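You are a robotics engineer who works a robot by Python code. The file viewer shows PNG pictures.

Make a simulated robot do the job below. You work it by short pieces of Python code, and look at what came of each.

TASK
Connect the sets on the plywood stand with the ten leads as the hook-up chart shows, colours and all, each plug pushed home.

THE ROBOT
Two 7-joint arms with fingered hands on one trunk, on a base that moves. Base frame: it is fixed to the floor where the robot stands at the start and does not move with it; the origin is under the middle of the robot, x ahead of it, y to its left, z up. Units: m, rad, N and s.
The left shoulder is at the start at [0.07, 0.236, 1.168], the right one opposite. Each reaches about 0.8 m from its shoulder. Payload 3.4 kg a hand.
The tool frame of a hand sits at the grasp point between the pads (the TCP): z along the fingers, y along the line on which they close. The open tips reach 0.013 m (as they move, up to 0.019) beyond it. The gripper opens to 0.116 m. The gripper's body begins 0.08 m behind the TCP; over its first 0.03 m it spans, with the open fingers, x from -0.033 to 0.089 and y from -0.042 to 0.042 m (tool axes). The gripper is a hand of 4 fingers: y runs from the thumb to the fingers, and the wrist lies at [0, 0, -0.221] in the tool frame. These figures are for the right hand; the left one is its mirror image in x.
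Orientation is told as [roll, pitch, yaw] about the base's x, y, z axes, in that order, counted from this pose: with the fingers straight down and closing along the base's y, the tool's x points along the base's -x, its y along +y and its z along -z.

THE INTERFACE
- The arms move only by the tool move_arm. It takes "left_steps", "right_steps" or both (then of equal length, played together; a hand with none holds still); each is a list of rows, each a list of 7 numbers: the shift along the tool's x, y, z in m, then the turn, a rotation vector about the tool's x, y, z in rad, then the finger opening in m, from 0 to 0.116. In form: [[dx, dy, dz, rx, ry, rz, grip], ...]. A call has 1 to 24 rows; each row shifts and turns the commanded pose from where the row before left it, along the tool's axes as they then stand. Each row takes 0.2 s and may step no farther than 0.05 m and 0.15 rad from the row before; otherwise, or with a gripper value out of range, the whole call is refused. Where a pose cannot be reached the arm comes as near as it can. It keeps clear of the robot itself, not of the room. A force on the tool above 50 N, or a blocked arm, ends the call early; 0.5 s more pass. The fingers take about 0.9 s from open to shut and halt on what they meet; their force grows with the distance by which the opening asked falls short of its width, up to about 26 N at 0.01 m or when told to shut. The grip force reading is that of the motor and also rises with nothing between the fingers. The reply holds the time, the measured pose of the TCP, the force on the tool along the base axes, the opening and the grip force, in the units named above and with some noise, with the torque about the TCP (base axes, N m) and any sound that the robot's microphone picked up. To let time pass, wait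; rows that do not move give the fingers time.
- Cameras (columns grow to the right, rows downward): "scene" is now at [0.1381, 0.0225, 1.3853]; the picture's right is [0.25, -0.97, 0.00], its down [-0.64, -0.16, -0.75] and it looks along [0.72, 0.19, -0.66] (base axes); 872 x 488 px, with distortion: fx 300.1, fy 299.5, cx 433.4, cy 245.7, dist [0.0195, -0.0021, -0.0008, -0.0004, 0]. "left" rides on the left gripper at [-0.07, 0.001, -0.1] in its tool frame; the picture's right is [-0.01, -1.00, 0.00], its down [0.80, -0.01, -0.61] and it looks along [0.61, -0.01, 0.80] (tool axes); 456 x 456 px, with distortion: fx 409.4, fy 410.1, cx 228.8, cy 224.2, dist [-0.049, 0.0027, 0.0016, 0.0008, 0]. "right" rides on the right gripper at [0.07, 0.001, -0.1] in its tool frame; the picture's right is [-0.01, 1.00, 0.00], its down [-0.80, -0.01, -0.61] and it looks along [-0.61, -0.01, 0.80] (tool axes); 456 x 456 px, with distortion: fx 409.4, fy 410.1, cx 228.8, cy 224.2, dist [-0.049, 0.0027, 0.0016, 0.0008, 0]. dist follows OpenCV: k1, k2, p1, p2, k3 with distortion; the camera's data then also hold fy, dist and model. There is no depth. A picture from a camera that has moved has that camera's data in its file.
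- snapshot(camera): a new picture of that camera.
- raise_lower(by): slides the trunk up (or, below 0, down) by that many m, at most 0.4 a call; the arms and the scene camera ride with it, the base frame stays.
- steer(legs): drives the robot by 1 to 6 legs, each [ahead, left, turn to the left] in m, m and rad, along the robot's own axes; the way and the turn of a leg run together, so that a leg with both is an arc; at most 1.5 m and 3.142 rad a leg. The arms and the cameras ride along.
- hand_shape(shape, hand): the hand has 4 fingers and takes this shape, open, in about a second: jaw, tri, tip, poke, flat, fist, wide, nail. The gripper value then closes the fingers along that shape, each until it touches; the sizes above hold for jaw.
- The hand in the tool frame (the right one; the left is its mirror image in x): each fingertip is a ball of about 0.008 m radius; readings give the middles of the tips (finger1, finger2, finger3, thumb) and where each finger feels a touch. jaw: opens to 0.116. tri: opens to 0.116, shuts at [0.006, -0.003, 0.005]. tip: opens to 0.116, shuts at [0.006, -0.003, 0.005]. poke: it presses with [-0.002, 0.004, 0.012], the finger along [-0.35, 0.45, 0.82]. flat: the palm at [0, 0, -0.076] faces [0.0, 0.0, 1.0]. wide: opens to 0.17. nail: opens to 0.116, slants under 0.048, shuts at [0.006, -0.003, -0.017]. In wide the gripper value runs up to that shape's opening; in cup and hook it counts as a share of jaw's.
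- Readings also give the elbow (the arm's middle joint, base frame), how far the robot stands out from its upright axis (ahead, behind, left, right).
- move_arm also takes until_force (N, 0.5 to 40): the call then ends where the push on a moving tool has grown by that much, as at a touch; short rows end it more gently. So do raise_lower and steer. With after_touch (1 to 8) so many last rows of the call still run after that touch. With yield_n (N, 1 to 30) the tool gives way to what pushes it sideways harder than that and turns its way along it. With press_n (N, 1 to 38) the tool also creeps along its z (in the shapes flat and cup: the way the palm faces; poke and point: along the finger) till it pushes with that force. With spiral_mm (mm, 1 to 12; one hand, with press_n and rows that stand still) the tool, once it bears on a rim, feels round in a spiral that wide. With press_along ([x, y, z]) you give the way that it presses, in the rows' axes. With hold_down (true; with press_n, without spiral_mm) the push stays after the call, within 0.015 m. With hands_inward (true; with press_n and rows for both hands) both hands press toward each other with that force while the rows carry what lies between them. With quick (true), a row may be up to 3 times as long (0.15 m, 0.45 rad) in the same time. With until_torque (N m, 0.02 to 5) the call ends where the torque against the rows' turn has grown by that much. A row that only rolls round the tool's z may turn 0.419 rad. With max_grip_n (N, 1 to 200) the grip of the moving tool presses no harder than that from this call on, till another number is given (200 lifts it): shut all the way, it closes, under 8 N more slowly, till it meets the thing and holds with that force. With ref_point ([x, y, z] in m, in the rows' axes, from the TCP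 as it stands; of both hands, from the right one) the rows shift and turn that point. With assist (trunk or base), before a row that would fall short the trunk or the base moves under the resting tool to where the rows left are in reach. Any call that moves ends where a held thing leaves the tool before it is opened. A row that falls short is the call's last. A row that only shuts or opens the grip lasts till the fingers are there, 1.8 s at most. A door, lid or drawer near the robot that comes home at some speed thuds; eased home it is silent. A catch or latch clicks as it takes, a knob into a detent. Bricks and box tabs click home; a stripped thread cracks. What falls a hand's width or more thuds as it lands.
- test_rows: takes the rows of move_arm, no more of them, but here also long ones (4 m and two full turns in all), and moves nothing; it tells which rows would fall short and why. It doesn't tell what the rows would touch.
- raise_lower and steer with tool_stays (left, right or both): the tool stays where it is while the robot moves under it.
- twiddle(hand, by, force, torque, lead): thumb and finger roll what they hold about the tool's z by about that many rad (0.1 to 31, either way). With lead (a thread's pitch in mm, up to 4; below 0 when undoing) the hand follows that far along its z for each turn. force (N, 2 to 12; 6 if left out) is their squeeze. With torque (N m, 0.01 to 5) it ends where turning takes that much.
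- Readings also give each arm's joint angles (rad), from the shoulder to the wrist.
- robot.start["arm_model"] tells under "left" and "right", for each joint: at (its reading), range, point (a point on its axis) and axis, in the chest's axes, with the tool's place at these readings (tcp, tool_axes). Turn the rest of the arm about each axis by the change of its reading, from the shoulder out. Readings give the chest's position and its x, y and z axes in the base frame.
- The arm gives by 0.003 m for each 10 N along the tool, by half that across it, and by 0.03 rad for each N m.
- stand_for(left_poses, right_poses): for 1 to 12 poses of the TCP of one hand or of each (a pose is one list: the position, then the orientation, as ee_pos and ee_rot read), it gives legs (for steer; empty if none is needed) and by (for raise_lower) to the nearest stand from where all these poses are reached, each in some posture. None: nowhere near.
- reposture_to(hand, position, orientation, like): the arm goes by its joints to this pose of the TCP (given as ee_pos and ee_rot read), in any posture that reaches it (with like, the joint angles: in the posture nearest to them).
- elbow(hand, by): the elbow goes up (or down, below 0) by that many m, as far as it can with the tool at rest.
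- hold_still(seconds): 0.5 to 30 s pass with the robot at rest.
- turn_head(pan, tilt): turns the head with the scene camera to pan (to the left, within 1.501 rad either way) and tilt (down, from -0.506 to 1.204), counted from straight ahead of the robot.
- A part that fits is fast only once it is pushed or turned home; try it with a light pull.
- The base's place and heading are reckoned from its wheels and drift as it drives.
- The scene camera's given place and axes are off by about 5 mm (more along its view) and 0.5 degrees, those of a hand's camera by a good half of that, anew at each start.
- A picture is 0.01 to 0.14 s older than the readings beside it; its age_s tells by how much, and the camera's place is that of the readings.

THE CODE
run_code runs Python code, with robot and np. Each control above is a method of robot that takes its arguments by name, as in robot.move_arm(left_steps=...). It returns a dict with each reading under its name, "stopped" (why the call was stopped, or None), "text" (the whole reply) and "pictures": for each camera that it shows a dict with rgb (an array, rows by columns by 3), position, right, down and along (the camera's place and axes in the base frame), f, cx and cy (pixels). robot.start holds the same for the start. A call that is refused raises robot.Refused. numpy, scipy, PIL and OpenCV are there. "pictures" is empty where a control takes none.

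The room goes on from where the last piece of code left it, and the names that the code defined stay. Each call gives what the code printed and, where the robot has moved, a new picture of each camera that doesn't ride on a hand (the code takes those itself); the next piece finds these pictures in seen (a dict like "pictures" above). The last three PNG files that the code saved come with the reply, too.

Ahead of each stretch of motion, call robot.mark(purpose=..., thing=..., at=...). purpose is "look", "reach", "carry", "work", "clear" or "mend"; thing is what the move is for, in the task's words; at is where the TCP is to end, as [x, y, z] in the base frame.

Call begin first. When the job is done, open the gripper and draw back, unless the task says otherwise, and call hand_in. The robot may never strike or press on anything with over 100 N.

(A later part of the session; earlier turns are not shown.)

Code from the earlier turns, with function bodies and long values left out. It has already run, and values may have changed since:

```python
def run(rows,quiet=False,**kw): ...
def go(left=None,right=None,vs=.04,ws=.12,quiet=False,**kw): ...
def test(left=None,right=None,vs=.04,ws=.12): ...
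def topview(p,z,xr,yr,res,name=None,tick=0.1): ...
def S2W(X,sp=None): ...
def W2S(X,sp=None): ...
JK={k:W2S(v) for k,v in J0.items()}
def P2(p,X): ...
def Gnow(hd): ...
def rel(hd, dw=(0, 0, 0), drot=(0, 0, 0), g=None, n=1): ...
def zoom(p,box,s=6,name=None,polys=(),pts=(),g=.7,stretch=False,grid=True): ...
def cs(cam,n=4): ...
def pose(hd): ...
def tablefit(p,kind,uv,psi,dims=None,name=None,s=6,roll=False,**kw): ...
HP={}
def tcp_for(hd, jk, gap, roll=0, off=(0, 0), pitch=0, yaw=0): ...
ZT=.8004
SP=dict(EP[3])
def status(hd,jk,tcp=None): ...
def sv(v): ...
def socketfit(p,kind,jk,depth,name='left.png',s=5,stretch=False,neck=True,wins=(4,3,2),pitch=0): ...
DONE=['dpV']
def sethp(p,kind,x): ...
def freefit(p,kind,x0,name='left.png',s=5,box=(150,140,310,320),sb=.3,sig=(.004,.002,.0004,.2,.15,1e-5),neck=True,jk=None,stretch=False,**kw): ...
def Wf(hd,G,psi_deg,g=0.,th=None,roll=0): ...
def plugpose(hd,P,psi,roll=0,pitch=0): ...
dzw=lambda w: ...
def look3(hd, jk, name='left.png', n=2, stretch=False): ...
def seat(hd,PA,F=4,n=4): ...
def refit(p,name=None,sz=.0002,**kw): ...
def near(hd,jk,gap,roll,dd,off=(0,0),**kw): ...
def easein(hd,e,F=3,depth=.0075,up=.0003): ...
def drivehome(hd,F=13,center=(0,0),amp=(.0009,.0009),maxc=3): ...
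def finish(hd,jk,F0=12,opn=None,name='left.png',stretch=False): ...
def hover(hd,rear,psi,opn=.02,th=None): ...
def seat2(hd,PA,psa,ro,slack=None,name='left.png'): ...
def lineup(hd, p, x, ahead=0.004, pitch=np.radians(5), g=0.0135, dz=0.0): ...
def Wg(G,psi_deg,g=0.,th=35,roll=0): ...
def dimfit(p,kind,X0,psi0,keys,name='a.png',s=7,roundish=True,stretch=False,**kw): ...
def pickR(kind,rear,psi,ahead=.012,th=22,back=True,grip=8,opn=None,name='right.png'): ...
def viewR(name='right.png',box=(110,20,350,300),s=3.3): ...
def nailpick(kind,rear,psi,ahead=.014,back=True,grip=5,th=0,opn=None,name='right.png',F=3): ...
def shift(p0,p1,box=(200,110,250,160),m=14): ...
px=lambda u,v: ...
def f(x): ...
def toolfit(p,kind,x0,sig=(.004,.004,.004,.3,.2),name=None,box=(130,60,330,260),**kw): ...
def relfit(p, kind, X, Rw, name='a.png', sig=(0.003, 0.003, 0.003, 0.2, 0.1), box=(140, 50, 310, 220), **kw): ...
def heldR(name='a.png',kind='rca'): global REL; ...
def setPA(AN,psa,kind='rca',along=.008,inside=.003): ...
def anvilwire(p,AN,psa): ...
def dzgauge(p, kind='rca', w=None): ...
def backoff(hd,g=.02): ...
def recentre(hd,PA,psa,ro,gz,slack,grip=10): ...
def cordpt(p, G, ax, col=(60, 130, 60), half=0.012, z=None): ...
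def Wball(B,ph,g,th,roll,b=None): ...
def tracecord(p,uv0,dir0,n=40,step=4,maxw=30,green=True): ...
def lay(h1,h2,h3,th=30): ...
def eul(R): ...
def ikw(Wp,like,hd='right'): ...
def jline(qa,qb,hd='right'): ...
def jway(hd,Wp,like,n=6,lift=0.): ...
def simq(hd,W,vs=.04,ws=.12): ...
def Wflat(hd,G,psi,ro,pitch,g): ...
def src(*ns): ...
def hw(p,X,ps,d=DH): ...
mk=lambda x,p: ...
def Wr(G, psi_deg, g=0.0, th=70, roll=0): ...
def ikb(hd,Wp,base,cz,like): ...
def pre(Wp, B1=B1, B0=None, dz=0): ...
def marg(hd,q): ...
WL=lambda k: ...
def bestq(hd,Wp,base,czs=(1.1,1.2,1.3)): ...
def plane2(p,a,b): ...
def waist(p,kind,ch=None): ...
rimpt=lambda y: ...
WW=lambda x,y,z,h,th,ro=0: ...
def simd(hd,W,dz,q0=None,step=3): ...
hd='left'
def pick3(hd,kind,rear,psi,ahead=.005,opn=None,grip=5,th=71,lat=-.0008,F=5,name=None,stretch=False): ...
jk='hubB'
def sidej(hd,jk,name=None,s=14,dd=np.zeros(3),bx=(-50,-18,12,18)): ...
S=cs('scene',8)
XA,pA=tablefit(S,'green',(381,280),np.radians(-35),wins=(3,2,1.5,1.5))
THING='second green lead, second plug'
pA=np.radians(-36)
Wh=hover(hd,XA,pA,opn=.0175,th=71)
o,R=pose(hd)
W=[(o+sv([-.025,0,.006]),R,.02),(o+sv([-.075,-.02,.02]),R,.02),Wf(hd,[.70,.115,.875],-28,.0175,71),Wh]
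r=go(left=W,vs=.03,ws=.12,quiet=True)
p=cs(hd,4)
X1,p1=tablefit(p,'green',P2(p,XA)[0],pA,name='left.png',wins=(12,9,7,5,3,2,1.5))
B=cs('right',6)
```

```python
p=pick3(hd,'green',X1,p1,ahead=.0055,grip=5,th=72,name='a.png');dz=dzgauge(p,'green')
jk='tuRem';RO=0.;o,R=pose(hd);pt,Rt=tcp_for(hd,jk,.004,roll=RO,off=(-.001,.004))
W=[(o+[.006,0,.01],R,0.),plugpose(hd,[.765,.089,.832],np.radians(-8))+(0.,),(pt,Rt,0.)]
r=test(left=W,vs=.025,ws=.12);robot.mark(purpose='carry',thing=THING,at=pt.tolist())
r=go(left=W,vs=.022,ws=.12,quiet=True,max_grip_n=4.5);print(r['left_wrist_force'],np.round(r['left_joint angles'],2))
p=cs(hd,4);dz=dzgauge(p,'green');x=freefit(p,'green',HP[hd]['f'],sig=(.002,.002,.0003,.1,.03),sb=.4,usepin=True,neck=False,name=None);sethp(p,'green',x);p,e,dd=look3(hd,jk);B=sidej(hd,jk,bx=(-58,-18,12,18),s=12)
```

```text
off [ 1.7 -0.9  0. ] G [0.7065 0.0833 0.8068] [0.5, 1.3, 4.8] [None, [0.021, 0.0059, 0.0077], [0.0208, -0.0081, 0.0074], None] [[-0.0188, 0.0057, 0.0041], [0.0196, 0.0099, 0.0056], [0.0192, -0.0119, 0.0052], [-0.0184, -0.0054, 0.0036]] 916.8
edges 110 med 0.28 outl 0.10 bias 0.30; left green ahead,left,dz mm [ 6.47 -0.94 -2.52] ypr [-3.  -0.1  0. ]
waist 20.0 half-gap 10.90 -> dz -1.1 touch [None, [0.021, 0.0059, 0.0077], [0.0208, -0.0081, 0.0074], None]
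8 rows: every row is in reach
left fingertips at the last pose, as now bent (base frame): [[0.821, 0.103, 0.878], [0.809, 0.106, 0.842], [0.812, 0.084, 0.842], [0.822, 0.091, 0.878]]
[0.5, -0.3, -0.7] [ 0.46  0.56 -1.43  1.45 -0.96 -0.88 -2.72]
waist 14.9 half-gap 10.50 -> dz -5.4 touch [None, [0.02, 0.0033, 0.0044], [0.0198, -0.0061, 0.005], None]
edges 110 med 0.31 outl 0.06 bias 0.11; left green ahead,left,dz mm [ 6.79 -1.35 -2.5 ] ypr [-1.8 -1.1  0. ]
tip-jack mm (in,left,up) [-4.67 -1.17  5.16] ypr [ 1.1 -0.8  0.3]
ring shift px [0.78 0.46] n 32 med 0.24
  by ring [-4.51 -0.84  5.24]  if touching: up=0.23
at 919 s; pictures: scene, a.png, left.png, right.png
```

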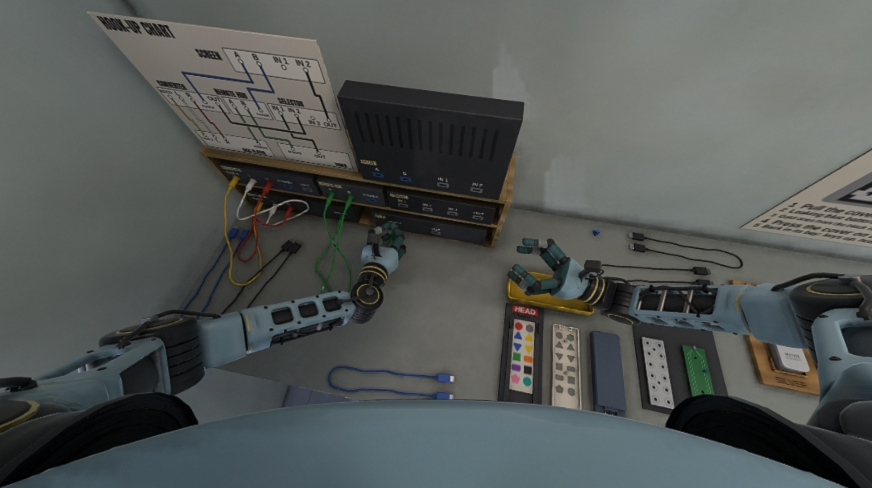

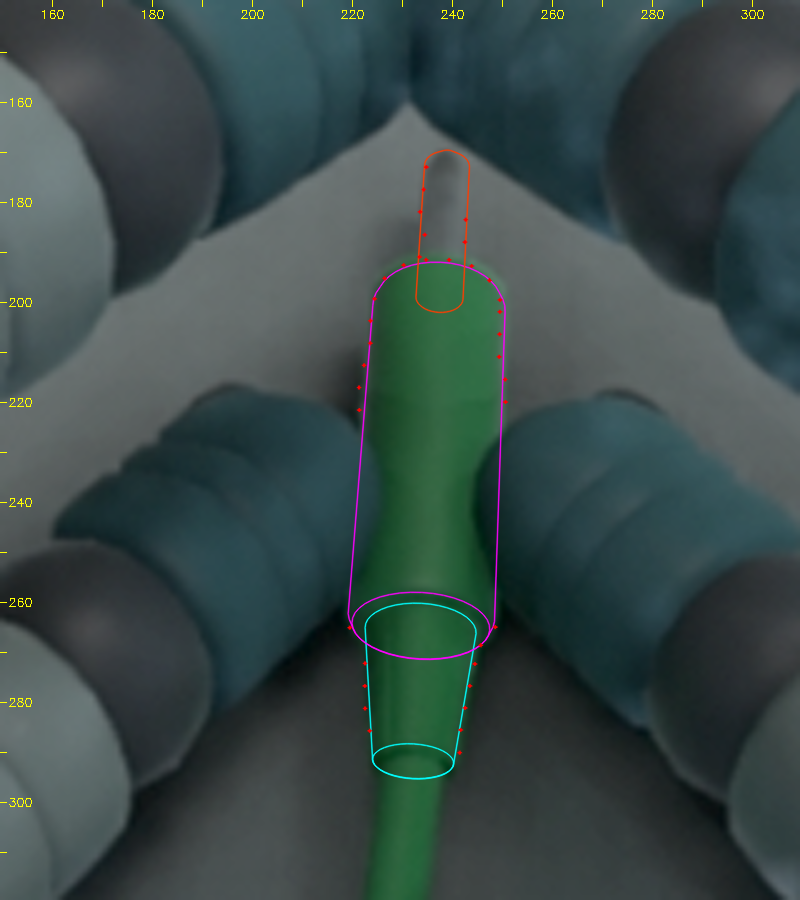

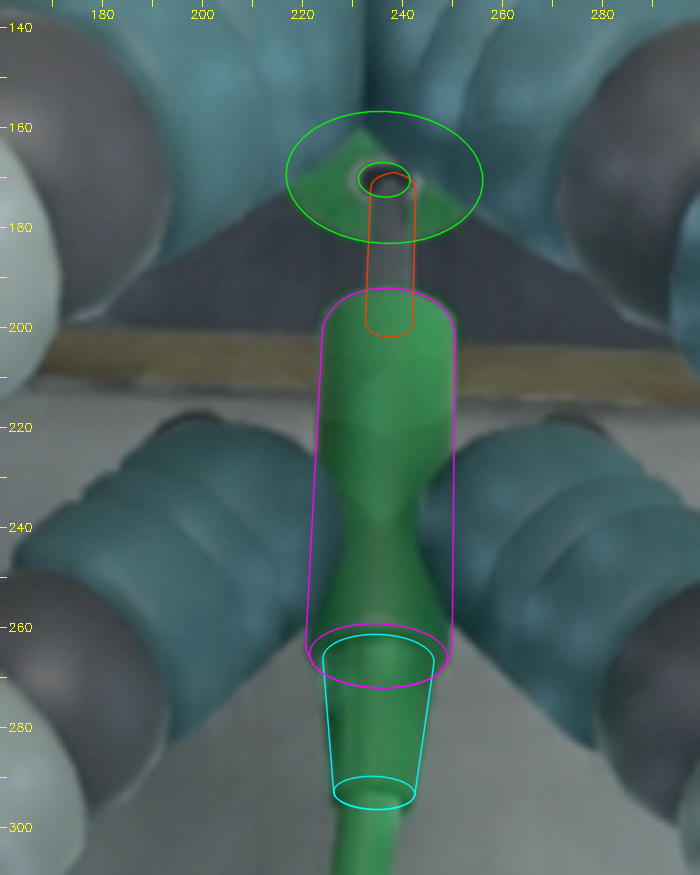

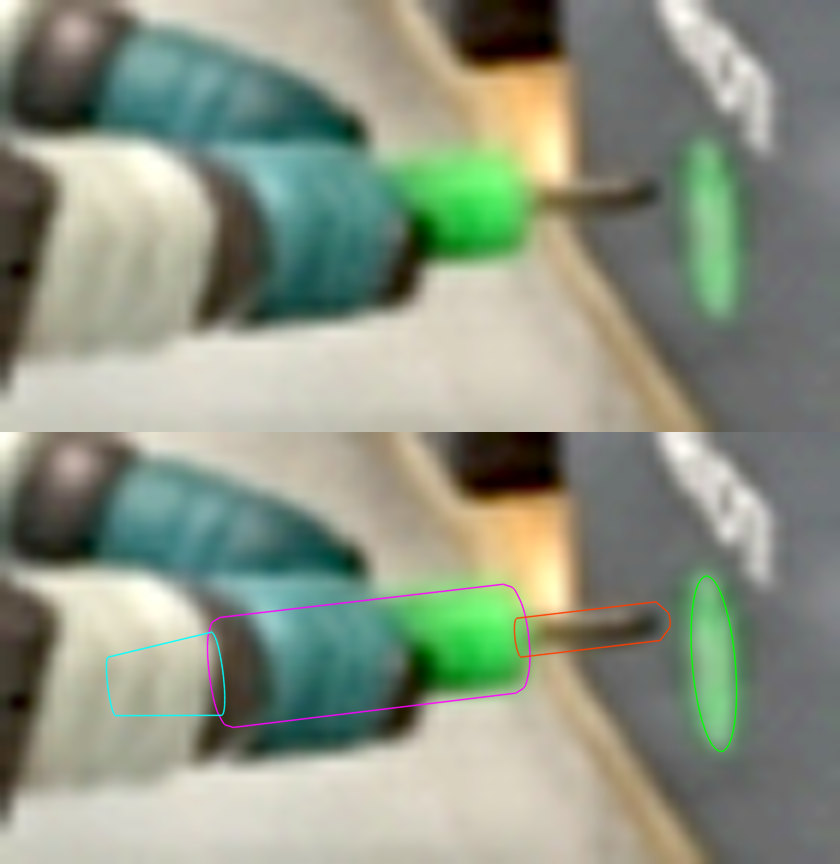

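```python
robot.mark(purpose='work',thing=THING,at=tcp_for(hd,jk,-.014,roll=RO)[0].tolist())
r=run({hd:rel(hd,sv([.002,.0008,-.0048]),n=2)+rel(hd,(0,0,0))},quiet=True);e=status(hd,jk)-dd;print(np.round(e*1e3,1))
r=easein(hd,np.array([e[0],e[1]*.7,(e[2]-.0002)*.7]),F=2.,depth=.008,up=0);print(r['left_wrist_force'],r.get('left_touch'))
p=cs(hd,3);dz=dzgauge(p,'green');x=freefit(p,'green',HP[hd]['f'],sig=(.002,.002,.0003,.1,.03),sb=.4,usepin=True,neck=False,name=None);sethp(p,'green',x)
p,e,dd=look3(hd,jk);B=sidej(hd,jk,bx=(-58,-18,12,18),s=12)
```

```text
tip-jack mm (in,left,up) [-3.25 -2.9  -0.09] ypr [ 1.  -0.9  0.4]
[-3.1 -2.6 -0. ]
t=921.8 stopped=stopped in row 6 (left hand): the force on the tool changed by as much as was asked; the commanded pose now lies on the row's line, as far along as the tool got
 l p=[0.8196, 0.0987, 0.8569] e=[0.016, -1.251, 0.115] F=[0.2, 0.1, -0.1] gap=0.0007 gf=4.4 elb=[0.4206, 0.2341, 1.1042] q=[0.47, 0.53, -1.43, 1.39, -0.98, -0.85, -2.7]
 r p=[0.7823, -0.2195, 0.9441] e=[-3.09, 1.482, 1.479] F=[-0.1, -0.1, -0.5] gap=0.0498 gf=0.1 elb=[0.6563, -0.5255, 1.2038] q=[0.9, 0.95, -2.11, 1.32, 0.77, 1.25, 1.78]
  >> left_touch: [-, [0.0197, 0.0028, 0.0049], [0.0199, -0.006, 0.0061], -] | left joints allow a turn about the tool's z of: [0.349, -6.109] | stopped in row 6 (left hand): the force on the tool changed by as much as was asked; the commanded pose now lies on the row's line, as far along as the tool got
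[0.2, 0.1, -0.1] [None, [0.0197, 0.0028, 0.0049], [0.0199, -0.006, 0.0061], None]
waist 15.4 half-gap 10.50 -> dz -3.2 touch [None, [0.0197, 0.0028, 0.0049], [0.0199, -0.006, 0.0061], None]
edges 105 med 0.29 outl 0.09 bias 0.46; left green ahead,left,dz mm [ 6.51 -1.22 -2.46] ypr [-3.6 -2.1  0. ]
tip-jack mm (in,left,up) [ 4.92 -0.51 -0.21] ypr [-0.8 -1.9  0.3]
ring shift px [ 1.03 -1.34] n 48 med 0.23
  by ring [ 4.41 -0.14 -0.43]  if touching: up=4.66
at 922 s; pictures: scene, left.png, right.png
```

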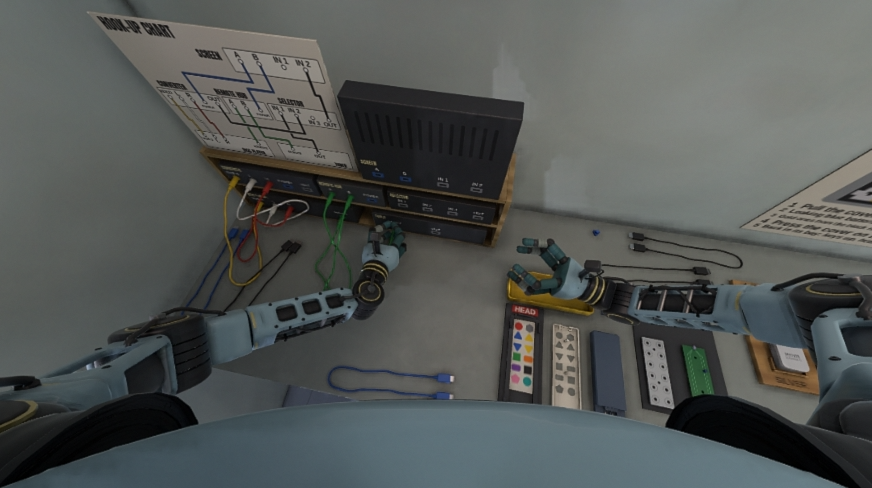

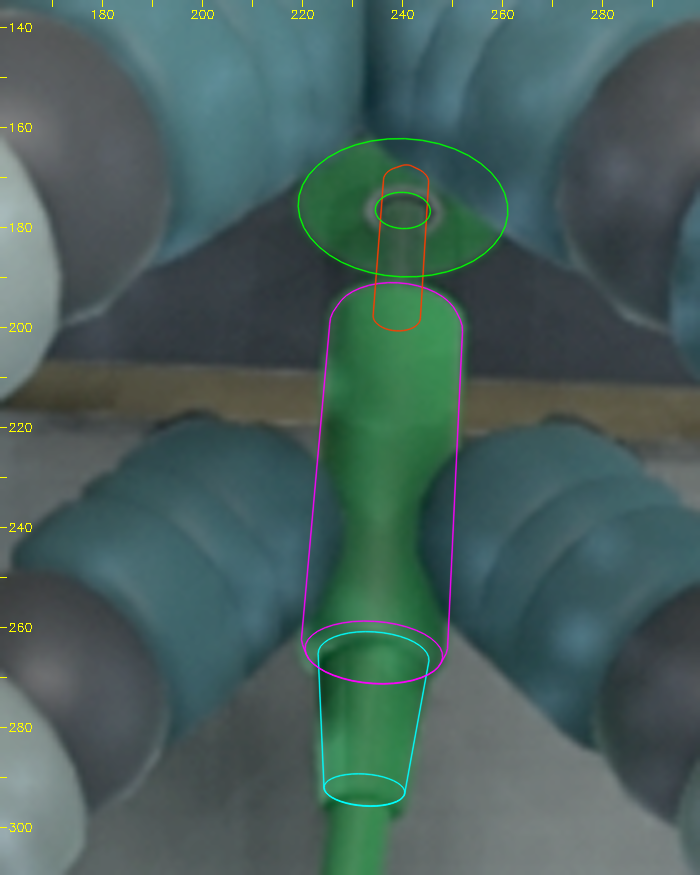

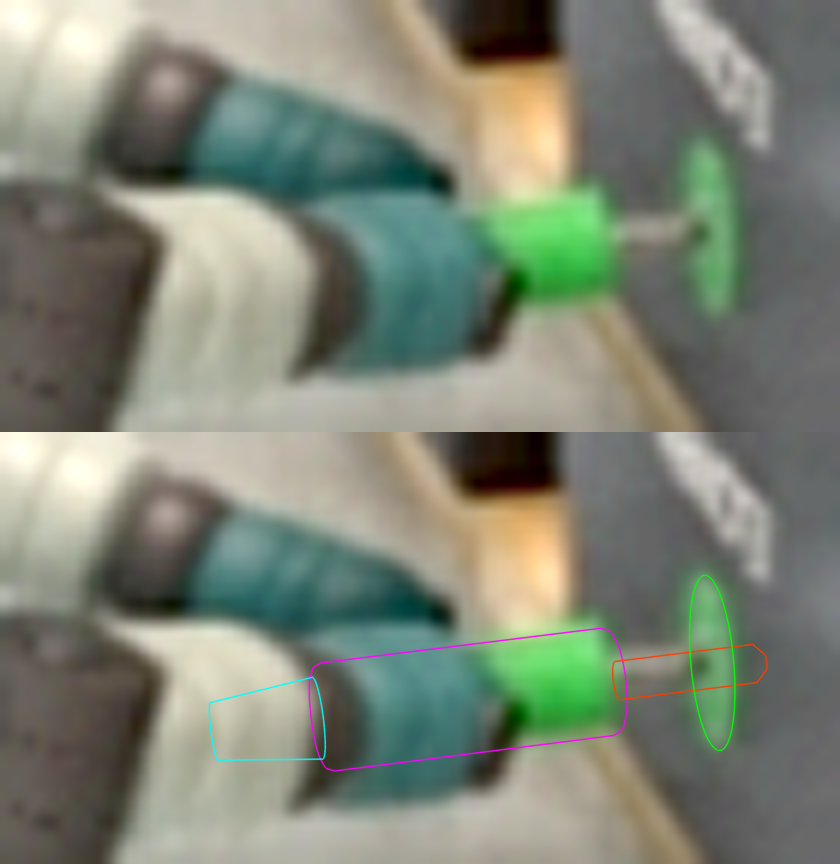

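```python
G0=Gnow(hd);J=S2W(JK[jk]+dd);print('G from socket',np.round(W2S(G0)-W2S(J),4))
Gt=J+sv([-.0322,.0003,-.0033]);Wt=Wflat(hd,Gt,SP['yaw'],RO,np.radians(4),.010)
r=run({hd:[[0,0,0,0,0,0,.010]]},quiet=True)
r=go(left=[Wt],vs=.0025,ws=.03,quiet=True);print(np.round(W2S(Gnow(hd))-W2S(J),4),r['left_wrist_force'],r.get('left_touch'),r.get('heard'))
p=cs(hd,4);g,x=socketfit(p,'green',jk,.0048,neck=False,wins=(4,3,2),pitch=-.09)
sethp(p,'green',np.array([g[0],-g[1],-g[2],0,x[2]+np.radians(4)]));B=sidej(hd,jk,bx=(-58,-18,12,18),s=12)
```

```text
G from socket [-0.0311  0.0015  0.0009]
[-0.0328  0.0003 -0.0028] [0.5, 0.8, 0.3] None None
edges 118 med 0.32 outl 0.04 bias 0.21; ring [ 2.104  -1.1527] DEPTH 4.61 of 14.0 yaw -2.6 pitch -7.6
  G from rear face (ahead,left,up) mm [ 4.6  -0.7   1.54]  G from socket axis [-32.7    0.77  -2.78]
at 924 s; pictures: scene, left.png, right.png
```

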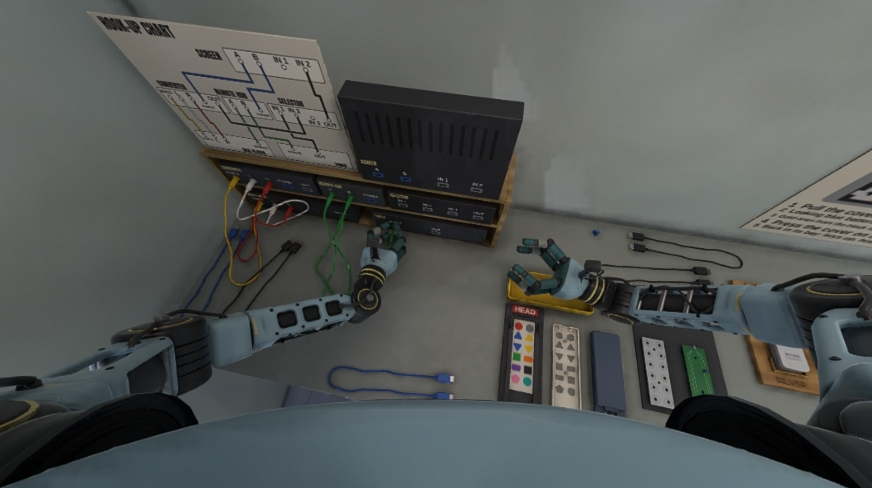

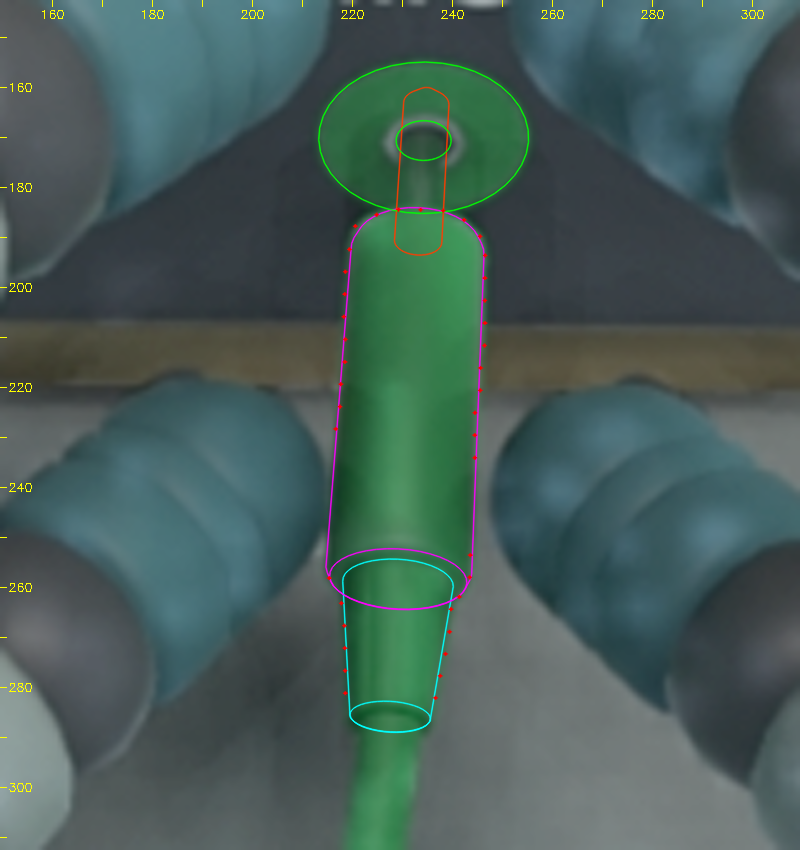

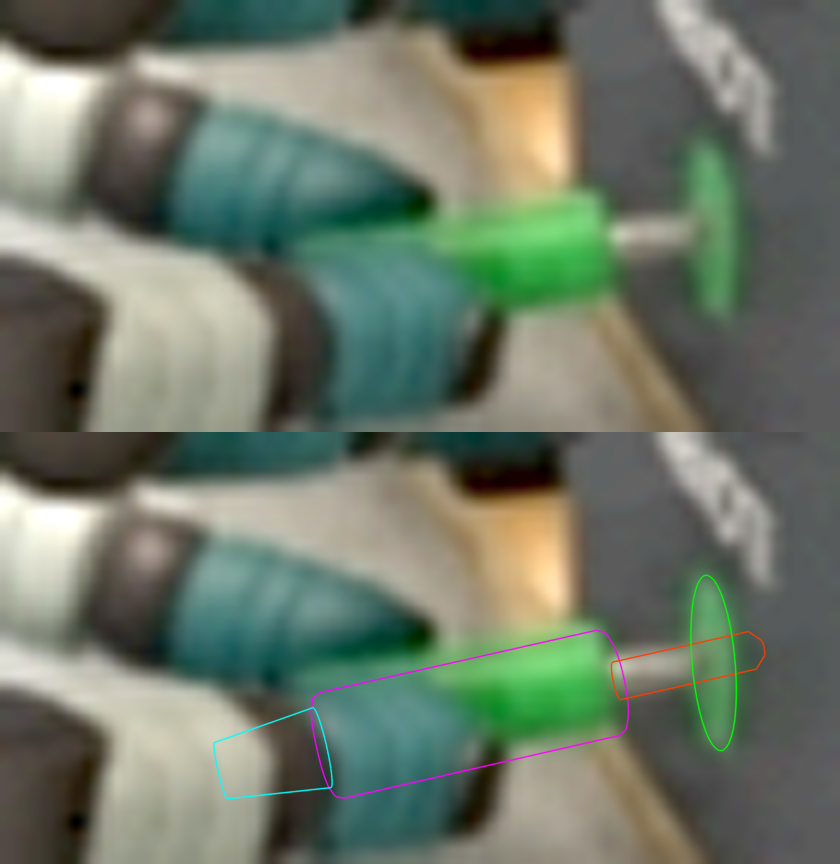

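```python
r=run({hd:rel(hd,sv([0,0,-.0003]))+[[0,0,0,0,0,0,0.]]*2},max_grip_n=9,quiet=True);print(np.round(W2S(Gnow(hd))-W2S(J),4),r['left_wrist_force'],r.get('left_touch'))
p=cs(hd,3);dzgauge(p,'green');w=waist(p,'green')[0]
if 18.3<w<22:
    e=W2S(Gnow(hd))-W2S(J)
    r=run({hd:rel(hd,sv([.001,-(e[1]+.0004)*.7,-e[2]-.0005]),n=3)+rel(hd,(0,0,0))},quiet=True);print(np.round(W2S(Gnow(hd))-W2S(J),4),r['left_wrist_force'],r.get('left_touch'))
p=cs(hd,4);dzgauge(p,'green');x=freefit(p,'green',[.005,0.0003,0,0.,np.radians(3)],sig=(.003,.002,.0004,.25,.03),sb=.4,usepin=True,neck=False,name=None);sethp(p,'green',x)
p,e,dd=look3(hd,jk);B=sidej(hd,jk,bx=(-58,-18,12,18),s=12)
```

```text
[-0.0322  0.0002 -0.0029] [0.9, -1.1, 0.8] [None, [0.0189, 0.0048, 0.0049], [0.0194, -0.0055, 0.0046], None]
waist 19.9 half-gap 10.25 -> dz 0.3 touch [None, [0.0189, 0.0048, 0.0049], [0.0194, -0.0055, 0.0046], None]
[-0.033   0.0004 -0.0024] [-2.0, -0.1, -0.7] [None, [0.0197, 0.0051, 0.0049], [0.0181, -0.0055, 0.0052], None]
waist 19.1 half-gap 10.25 -> dz -0.1 touch [None, [0.0197, 0.0051, 0.0049], [0.0181, -0.0055, 0.0052], None]
edges 105 med 0.25 outl 0.04 bias 0.47; left green ahead,left,dz mm [ 4.77 -0.11  0.07] ypr [-1.3  1.9 -0. ]
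tip-jack mm (in,left,up) [ 4.73 -0.75 -0.93] ypr [-1.1 -1.8  0.1]
ring shift px [ 1.18 -0.07] n 32 med 0.22
  by ring [ 4.7  -0.3  -0.95]  if touching: up=3.65
at 926 s; pictures: scene, left.png, right.png
```

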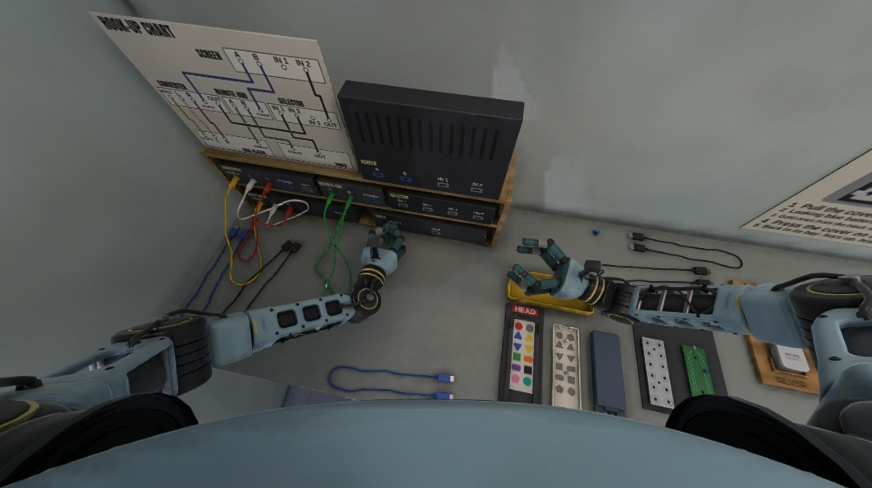

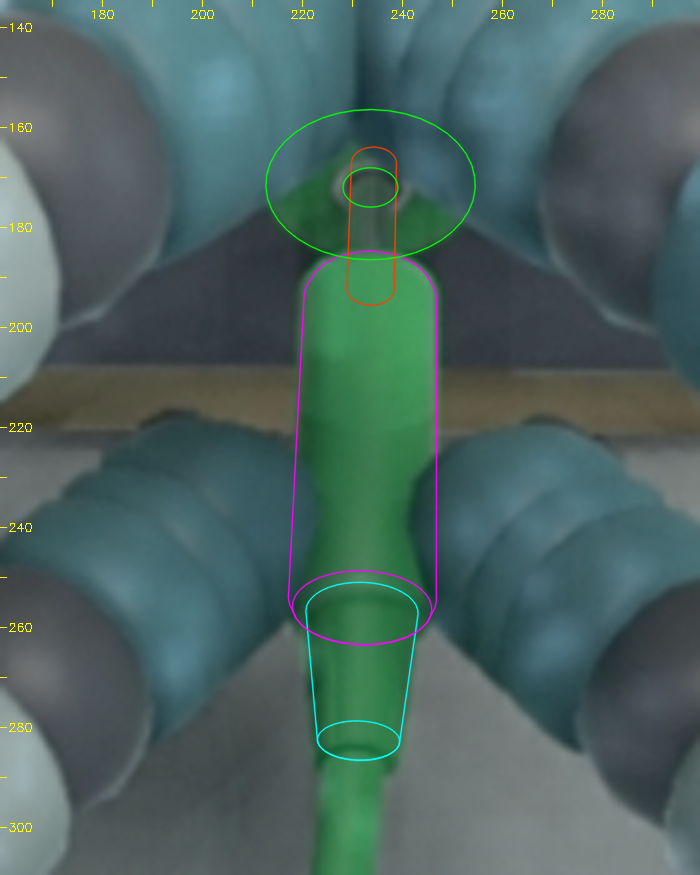

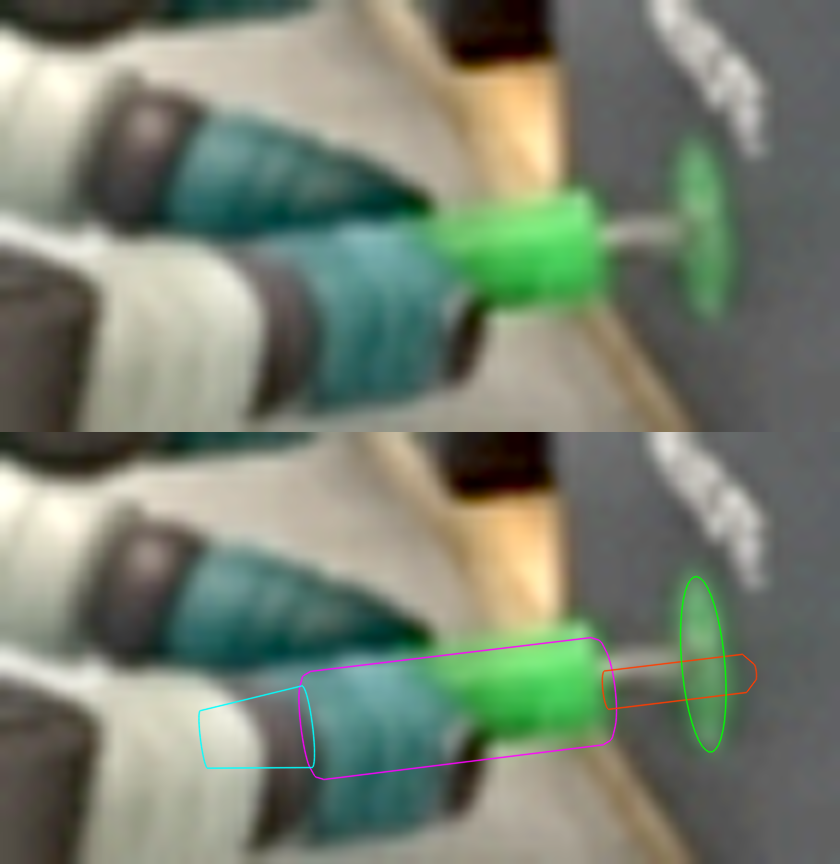

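```python
r=run({hd:rel(hd,sv([0,-.0003,.0007]))},max_grip_n=200,quiet=True)
r=drivehome(hd,11,center=(0,0),amp=(.0005,.0005),maxc=1)
if 'snap' not in str(r.get('heard')): r=drivehome(hd,15.5,center=(0,0),amp=(.0006,.0006),maxc=3)
print(r.get('left_touch'));p,e,dd=look3(hd,jk);print(waist(p,'green'));B=sidej(hd,jk,bx=(-58,-18,12,18),s=12)
if 'snap' in str(r.get('heard')): p=finish(hd,jk,-r['left_wrist_force'][0]); DONE.append(jk)
```

```text
928.5 [-8.7, -0.7, 0.9] [ -27.3 -149.6  836.4] None None
930.1 [-13.8, -0.6, 3.6] [ -24.7 -148.5  838.1] None None
931.8 [-15.9, 0.2, 16.0] [ -21.6 -149.7  842.3] None None
933.4 [-15.4, 1.0, 15.3] [ -21.4 -149.7  842.5] None None
[None, [0.0226, 0.0032, 0.0081], [0.0227, -0.0031, 0.0077], None]
tip-jack mm (in,left,up) [15.75 -2.55  6.87] ypr [-1.1 -1.6  0.1]
ring shift px [ 3.41 -2.29] n 60 med 0.25
  by ring [14.89 -1.26  6.51]  if touching: up=23.91
(np.float64(14.616383870442718), np.float64(230.6078389485677))
at 933 s; pictures: scene, left.png, right.png
```

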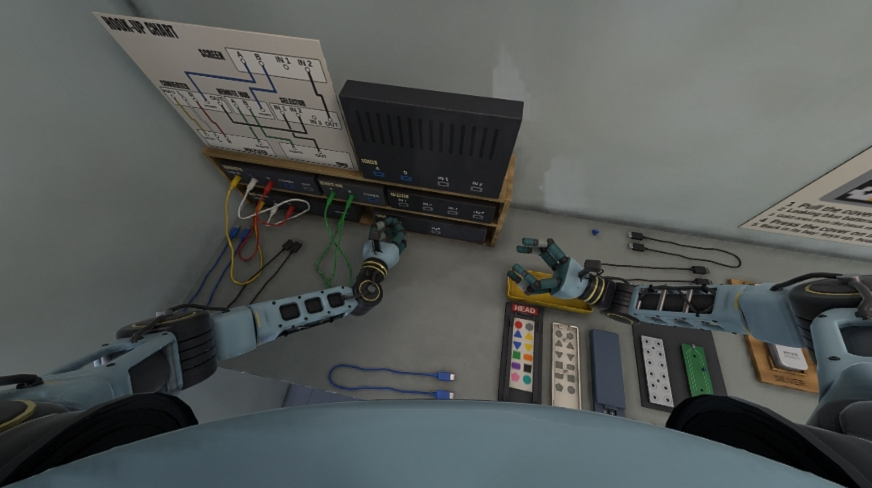

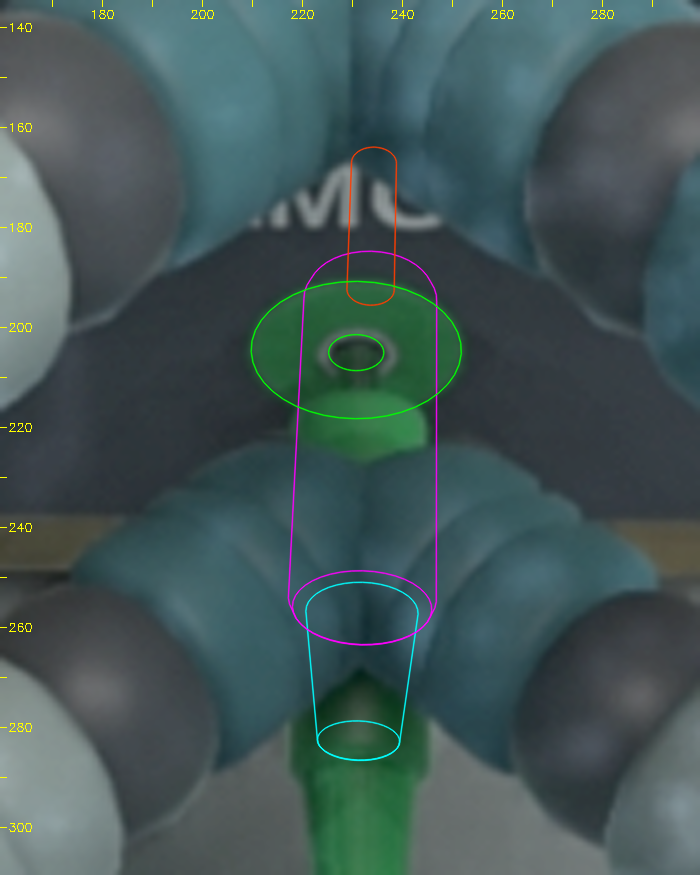

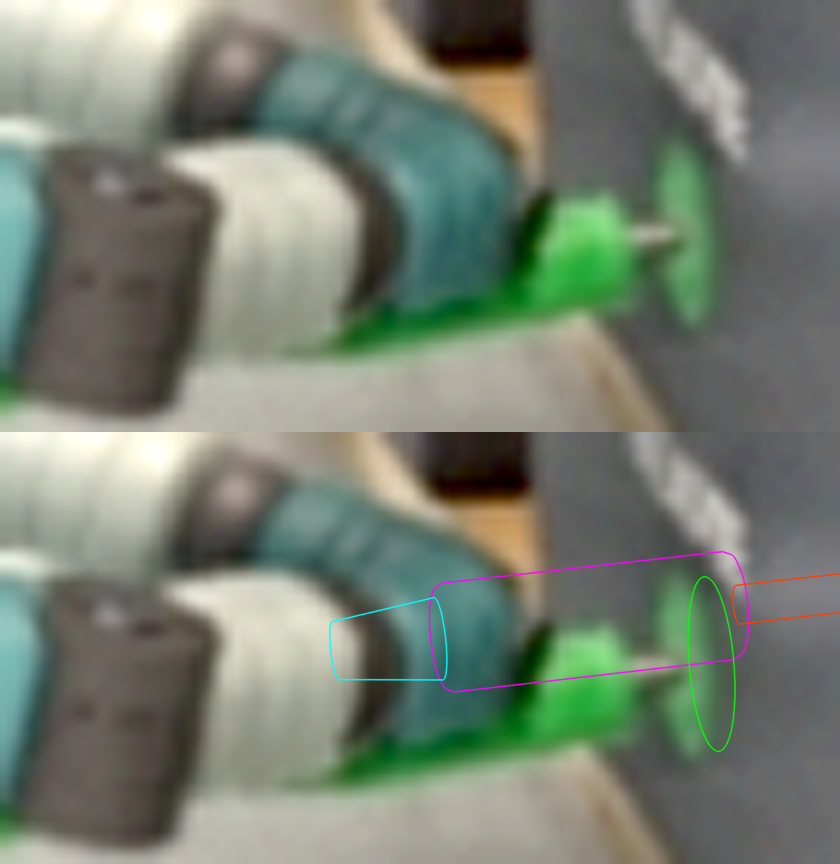

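```python
robot.mark(purpose='mend',thing=THING,at=(pose(hd)[0]+sv([-.009,0,-.006])).tolist())
r=run({hd:rel(hd,sv([-.0055,0,.0025]),n=2)+[[0,0,0,0,0,0,.011]]},quiet=True,max_grip_n=9);print(np.round(W2S(Gnow(hd))-W2S(J),4),r['left_wrist_force'],r.get('left_touch'),r.get('heard'))
Gt=J+sv([-.0305,.0,-.0022]);Wt=Wflat(hd,Gt,SP['yaw'],RO,np.radians(4),.011)
r=go(left=[Wt],vs=.003,ws=.03,quiet=True);print(np.round(W2S(Gnow(hd))-W2S(J),4),r['left_wrist_force'],r.get('left_touch'),r.get('heard'))
p=cs(hd,4);g,x=socketfit(p,'green',jk,.008,neck=False,wins=(5,4,3,2),pitch=-.05)
sethp(p,'green',np.array([g[0],-g[1],-g[2],0,x[2]+np.radians(4)]));B=sidej(hd,jk,bx=(-58,-18,12,18),s=12)
```

```text
[-0.0206  0.0003  0.0023] [-0.4, -0.1, -0.8] None None
[-0.0294 -0.0023 -0.0027] [0.1, 0.4, 0.4] None None
edges 123 med 0.22 outl 0.06 bias 0.26; ring [ 4.0174 -0.2885] DEPTH 8.19 of 14.0 yaw -0.3 pitch -3.6
  G from rear face (ahead,left,up) mm [ 4.73 -1.37 -0.73]  G from socket axis [-28.99  -1.19  -2.54]
at 936 s; pictures: scene, left.png, right.png
```

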